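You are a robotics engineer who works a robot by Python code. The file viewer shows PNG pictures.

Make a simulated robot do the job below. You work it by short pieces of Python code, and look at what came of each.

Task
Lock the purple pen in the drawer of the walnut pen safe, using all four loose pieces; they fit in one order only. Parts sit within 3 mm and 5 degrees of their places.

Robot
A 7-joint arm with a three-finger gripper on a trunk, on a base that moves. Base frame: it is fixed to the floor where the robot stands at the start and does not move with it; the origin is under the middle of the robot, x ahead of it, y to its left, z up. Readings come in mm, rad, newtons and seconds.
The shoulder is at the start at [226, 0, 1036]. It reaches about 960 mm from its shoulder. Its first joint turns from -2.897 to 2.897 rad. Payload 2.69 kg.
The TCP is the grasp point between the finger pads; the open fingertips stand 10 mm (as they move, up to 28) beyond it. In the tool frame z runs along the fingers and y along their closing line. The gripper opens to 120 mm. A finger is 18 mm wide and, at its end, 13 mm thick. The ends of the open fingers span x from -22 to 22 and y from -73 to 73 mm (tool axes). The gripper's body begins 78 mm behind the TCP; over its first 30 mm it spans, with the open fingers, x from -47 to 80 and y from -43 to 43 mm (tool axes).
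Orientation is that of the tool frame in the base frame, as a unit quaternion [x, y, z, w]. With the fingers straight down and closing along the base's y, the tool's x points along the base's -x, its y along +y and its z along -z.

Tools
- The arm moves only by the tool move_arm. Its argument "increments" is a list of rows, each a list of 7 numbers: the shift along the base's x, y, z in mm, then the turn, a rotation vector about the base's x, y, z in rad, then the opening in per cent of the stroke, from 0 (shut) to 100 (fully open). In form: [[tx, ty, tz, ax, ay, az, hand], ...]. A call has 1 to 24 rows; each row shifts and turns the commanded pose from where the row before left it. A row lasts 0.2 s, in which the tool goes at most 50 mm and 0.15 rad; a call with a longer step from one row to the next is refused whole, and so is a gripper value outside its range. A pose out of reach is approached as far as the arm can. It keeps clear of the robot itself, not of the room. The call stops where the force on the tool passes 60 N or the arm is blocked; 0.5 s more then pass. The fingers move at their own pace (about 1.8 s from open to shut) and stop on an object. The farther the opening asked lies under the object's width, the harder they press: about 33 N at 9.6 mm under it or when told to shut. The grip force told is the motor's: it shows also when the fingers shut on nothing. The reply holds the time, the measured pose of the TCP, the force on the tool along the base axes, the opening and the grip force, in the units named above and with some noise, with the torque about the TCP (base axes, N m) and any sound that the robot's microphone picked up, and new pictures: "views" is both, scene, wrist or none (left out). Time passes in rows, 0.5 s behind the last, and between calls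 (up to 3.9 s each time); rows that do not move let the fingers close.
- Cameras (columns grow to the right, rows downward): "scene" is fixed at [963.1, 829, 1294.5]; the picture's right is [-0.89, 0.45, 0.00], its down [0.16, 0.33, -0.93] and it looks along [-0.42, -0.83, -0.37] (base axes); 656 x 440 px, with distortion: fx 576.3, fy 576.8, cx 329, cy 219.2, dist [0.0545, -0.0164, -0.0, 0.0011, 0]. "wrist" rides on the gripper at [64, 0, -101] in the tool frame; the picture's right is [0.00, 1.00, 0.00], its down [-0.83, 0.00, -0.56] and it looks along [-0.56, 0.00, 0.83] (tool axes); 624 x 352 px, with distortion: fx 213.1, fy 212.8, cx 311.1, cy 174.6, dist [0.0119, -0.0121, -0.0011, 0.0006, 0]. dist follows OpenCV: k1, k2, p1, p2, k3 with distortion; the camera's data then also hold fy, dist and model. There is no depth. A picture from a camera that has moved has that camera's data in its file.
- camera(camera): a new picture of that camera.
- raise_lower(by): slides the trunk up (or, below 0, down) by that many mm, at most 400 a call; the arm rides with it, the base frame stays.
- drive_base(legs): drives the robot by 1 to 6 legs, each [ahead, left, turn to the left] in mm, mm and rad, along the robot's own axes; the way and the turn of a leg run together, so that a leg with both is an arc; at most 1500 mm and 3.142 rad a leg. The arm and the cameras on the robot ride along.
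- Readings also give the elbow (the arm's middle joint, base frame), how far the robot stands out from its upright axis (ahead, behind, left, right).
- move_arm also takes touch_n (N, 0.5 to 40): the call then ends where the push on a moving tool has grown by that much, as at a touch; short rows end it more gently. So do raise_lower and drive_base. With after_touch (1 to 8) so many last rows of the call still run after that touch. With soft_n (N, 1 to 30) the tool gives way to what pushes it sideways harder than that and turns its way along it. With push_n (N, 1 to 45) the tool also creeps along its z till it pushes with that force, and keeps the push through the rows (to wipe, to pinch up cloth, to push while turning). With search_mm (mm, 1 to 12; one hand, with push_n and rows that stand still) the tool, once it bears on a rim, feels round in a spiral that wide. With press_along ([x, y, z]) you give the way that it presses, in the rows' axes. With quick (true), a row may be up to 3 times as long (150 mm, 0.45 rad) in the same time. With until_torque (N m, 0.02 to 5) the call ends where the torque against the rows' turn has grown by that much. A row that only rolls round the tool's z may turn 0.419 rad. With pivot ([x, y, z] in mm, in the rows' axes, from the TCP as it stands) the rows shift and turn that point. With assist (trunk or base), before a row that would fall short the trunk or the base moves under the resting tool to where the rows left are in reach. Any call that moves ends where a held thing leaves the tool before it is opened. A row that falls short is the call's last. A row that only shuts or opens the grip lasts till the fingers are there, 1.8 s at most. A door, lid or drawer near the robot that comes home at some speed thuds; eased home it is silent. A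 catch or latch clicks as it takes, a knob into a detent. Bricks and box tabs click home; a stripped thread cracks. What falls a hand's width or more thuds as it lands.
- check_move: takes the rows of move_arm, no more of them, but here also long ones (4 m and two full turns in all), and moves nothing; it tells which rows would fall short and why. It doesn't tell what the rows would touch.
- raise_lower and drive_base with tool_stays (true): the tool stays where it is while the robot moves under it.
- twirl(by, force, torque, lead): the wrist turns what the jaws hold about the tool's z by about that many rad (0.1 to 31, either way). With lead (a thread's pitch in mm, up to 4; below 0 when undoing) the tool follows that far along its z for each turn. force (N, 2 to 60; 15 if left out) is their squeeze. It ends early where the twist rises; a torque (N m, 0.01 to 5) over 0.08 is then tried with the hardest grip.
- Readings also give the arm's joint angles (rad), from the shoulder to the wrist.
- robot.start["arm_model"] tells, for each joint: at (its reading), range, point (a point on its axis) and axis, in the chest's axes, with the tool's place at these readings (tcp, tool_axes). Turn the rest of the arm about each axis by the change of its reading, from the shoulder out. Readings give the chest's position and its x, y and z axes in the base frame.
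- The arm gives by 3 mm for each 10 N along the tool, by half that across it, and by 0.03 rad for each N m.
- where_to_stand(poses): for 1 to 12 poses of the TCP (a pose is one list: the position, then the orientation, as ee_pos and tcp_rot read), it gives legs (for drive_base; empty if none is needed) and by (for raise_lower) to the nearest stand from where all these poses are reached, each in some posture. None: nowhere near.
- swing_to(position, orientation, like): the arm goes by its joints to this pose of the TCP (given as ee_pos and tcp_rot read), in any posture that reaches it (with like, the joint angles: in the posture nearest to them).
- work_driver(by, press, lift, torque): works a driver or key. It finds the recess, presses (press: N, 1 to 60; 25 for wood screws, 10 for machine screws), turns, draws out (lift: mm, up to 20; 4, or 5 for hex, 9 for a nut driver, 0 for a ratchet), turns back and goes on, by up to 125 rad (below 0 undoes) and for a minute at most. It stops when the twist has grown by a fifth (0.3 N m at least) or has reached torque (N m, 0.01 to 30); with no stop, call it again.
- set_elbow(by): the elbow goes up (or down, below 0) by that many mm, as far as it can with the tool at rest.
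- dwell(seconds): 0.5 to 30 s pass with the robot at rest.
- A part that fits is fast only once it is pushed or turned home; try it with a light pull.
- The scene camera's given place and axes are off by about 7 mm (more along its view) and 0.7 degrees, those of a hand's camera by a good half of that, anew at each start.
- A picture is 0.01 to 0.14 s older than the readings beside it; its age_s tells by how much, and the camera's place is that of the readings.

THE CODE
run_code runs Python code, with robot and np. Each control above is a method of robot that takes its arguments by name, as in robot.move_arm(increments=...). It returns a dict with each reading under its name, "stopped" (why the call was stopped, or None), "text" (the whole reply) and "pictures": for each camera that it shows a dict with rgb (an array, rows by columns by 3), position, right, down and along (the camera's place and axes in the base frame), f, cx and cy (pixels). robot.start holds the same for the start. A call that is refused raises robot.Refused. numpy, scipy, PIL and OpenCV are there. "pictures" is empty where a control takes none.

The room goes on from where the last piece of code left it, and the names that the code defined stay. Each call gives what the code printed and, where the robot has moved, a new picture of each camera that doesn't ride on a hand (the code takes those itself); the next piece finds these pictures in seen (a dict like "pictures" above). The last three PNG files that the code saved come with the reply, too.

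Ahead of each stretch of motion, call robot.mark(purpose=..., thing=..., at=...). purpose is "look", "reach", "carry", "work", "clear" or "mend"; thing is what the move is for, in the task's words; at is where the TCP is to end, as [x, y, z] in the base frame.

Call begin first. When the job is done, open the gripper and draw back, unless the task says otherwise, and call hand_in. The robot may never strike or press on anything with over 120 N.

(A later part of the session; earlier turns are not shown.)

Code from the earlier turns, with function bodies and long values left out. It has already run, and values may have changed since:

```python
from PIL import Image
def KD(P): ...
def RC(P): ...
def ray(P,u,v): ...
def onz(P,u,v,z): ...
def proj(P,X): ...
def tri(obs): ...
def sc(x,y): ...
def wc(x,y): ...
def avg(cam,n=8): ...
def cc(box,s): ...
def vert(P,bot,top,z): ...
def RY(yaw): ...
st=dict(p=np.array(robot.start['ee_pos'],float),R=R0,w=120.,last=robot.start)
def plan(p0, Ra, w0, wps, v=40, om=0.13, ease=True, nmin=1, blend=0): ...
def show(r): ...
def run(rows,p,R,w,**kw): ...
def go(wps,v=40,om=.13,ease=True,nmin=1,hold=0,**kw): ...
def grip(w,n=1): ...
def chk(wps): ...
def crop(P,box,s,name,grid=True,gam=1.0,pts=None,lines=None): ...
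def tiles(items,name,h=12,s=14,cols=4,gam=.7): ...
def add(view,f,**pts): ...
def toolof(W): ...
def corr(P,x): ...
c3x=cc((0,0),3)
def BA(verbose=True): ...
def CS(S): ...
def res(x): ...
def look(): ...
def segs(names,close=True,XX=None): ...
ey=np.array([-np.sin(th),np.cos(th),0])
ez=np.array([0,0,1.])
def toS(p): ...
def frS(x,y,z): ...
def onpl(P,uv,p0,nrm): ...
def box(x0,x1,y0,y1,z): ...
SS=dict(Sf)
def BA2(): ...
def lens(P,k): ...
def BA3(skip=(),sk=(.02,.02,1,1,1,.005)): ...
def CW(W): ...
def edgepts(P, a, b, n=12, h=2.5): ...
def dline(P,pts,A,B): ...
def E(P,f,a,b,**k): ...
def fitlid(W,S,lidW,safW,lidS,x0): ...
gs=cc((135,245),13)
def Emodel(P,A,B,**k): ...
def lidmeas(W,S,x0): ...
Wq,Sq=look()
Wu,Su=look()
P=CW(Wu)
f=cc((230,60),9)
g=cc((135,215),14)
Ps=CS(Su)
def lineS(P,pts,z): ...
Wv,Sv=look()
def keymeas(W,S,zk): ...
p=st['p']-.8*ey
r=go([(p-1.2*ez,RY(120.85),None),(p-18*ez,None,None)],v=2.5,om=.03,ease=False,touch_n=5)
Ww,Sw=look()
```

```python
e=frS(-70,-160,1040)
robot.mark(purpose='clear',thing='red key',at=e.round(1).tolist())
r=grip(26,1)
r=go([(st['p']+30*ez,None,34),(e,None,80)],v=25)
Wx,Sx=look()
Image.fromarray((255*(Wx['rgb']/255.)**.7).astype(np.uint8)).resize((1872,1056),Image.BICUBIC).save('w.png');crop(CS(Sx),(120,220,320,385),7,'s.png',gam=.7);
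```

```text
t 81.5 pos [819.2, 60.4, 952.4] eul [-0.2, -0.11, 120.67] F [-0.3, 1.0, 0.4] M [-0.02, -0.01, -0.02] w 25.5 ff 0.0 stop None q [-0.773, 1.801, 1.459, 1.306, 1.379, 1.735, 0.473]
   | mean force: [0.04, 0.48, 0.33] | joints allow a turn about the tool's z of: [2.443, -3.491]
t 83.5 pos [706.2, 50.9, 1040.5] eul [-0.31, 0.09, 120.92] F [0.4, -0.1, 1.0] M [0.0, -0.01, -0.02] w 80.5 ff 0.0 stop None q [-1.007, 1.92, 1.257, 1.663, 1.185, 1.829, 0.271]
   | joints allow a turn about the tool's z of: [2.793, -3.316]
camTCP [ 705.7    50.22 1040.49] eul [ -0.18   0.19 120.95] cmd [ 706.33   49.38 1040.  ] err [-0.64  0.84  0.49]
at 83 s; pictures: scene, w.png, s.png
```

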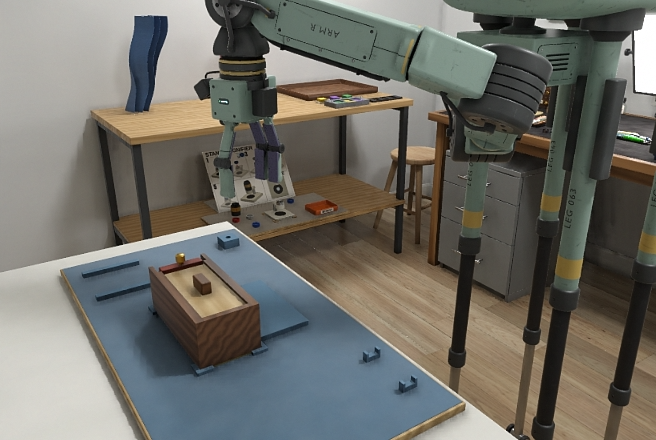

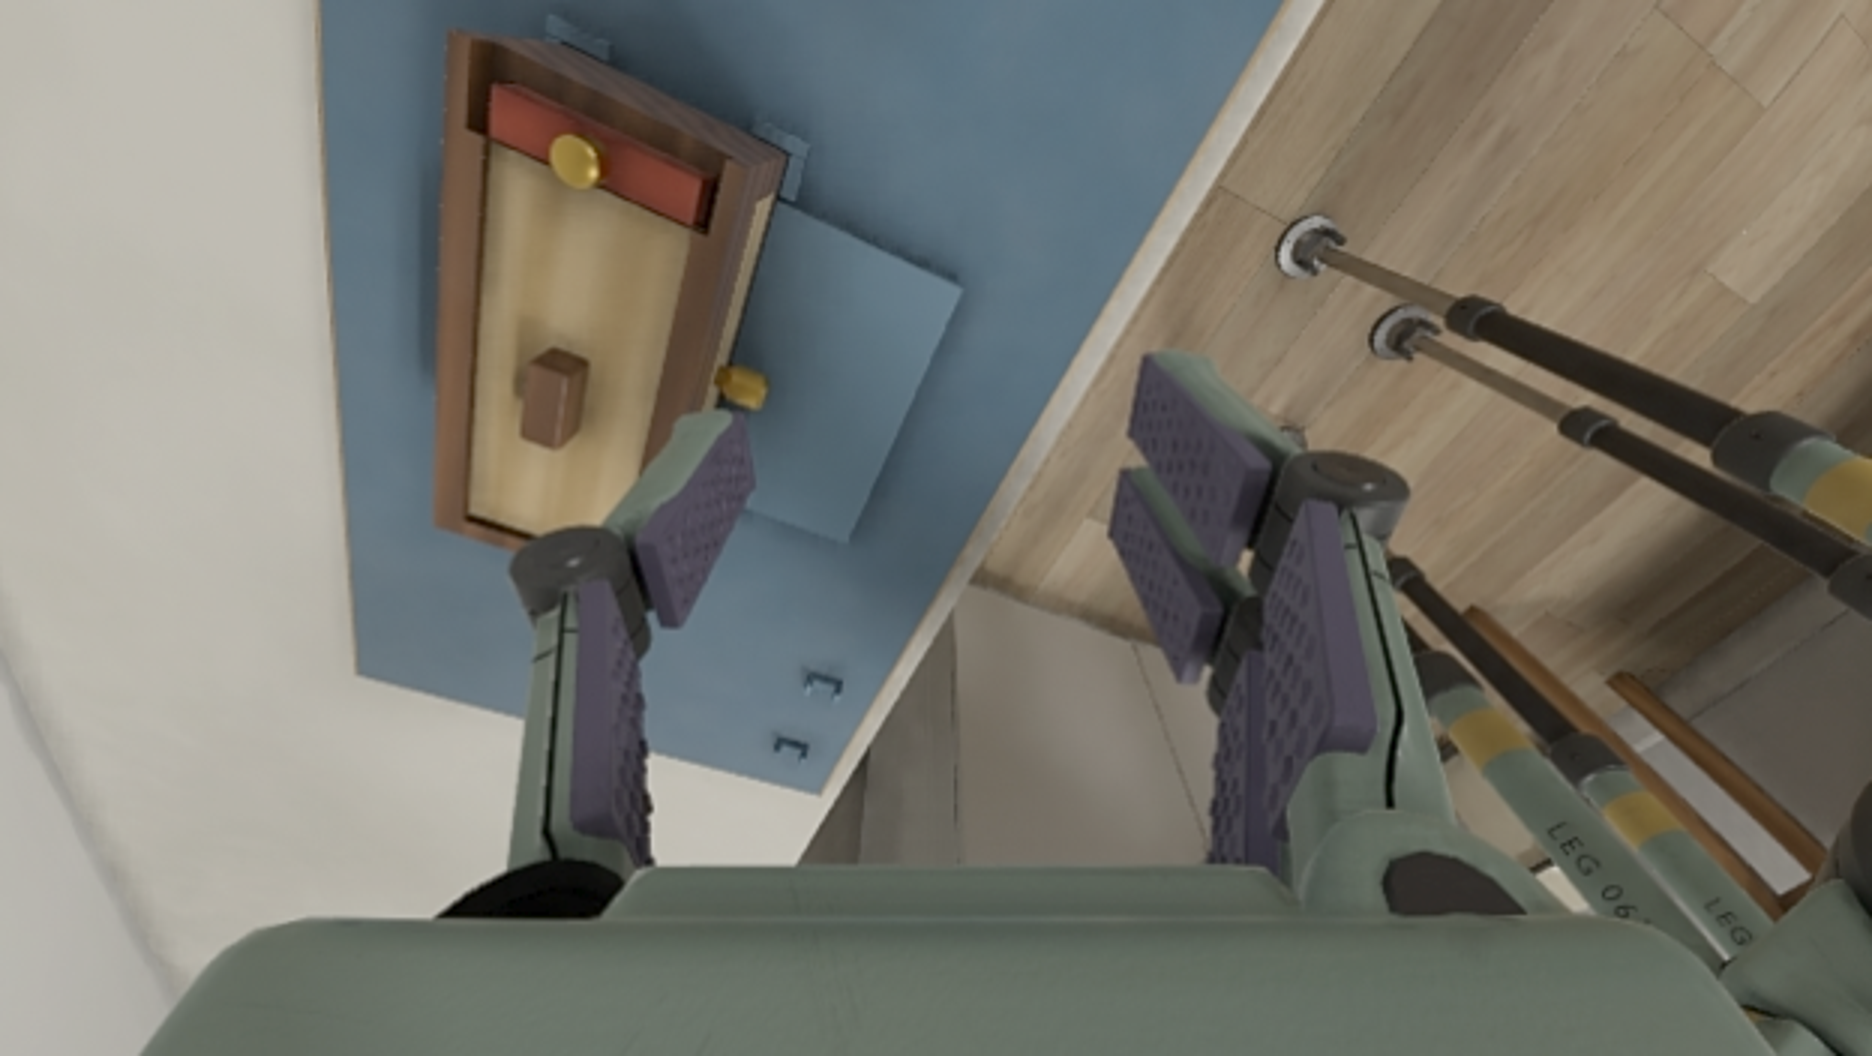

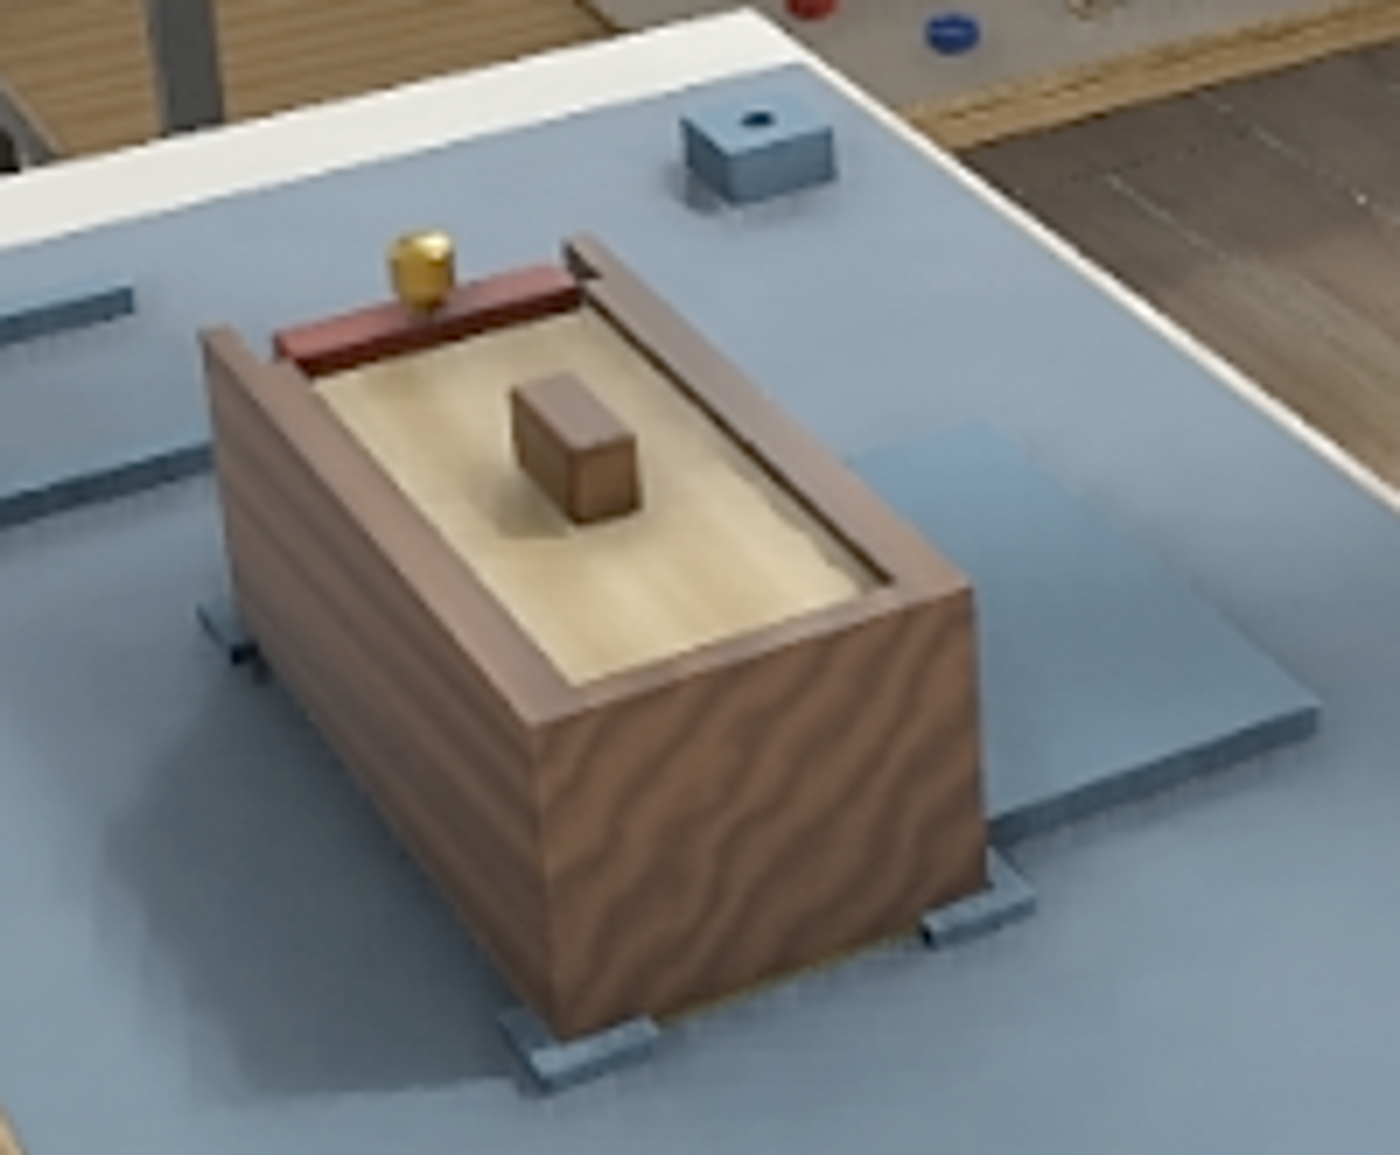

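```python
P=CW(Wx);Ps=CS(Sx);g=cc((120,220),7)
for nm,a,b in [('key knob',(574,161),(421,243)),('key corner',(489,138),(297,362)),('key corner2',(692,226),(582,283)),('rim corner',(448,31),(197,334)),('rim corner2',(435,527),(533,725))]:
    q,e=tri([(P,*c3x(*a)),(Ps,*g(*b))]);print(nm,toS(q),e)
```

```text
key knob [  42.61 -162.42  935.4 ] [0.0, 0.0]
key corner [  72.83 -154.24  920.3 ] [0.1, 0.1]
key corner2 [  12.16 -155.26  920.9 ] [0.2, 0.2]
rim corner [  85.36 -176.94  920.5 ] [0.3, 0.3]
rim corner2 [ 84.5   2.3 921.4] [0.1, 0.1]
at 83 s; pictures: none, as the robot has not moved
```

Request:
hand_in()

```text
Handed in.
```

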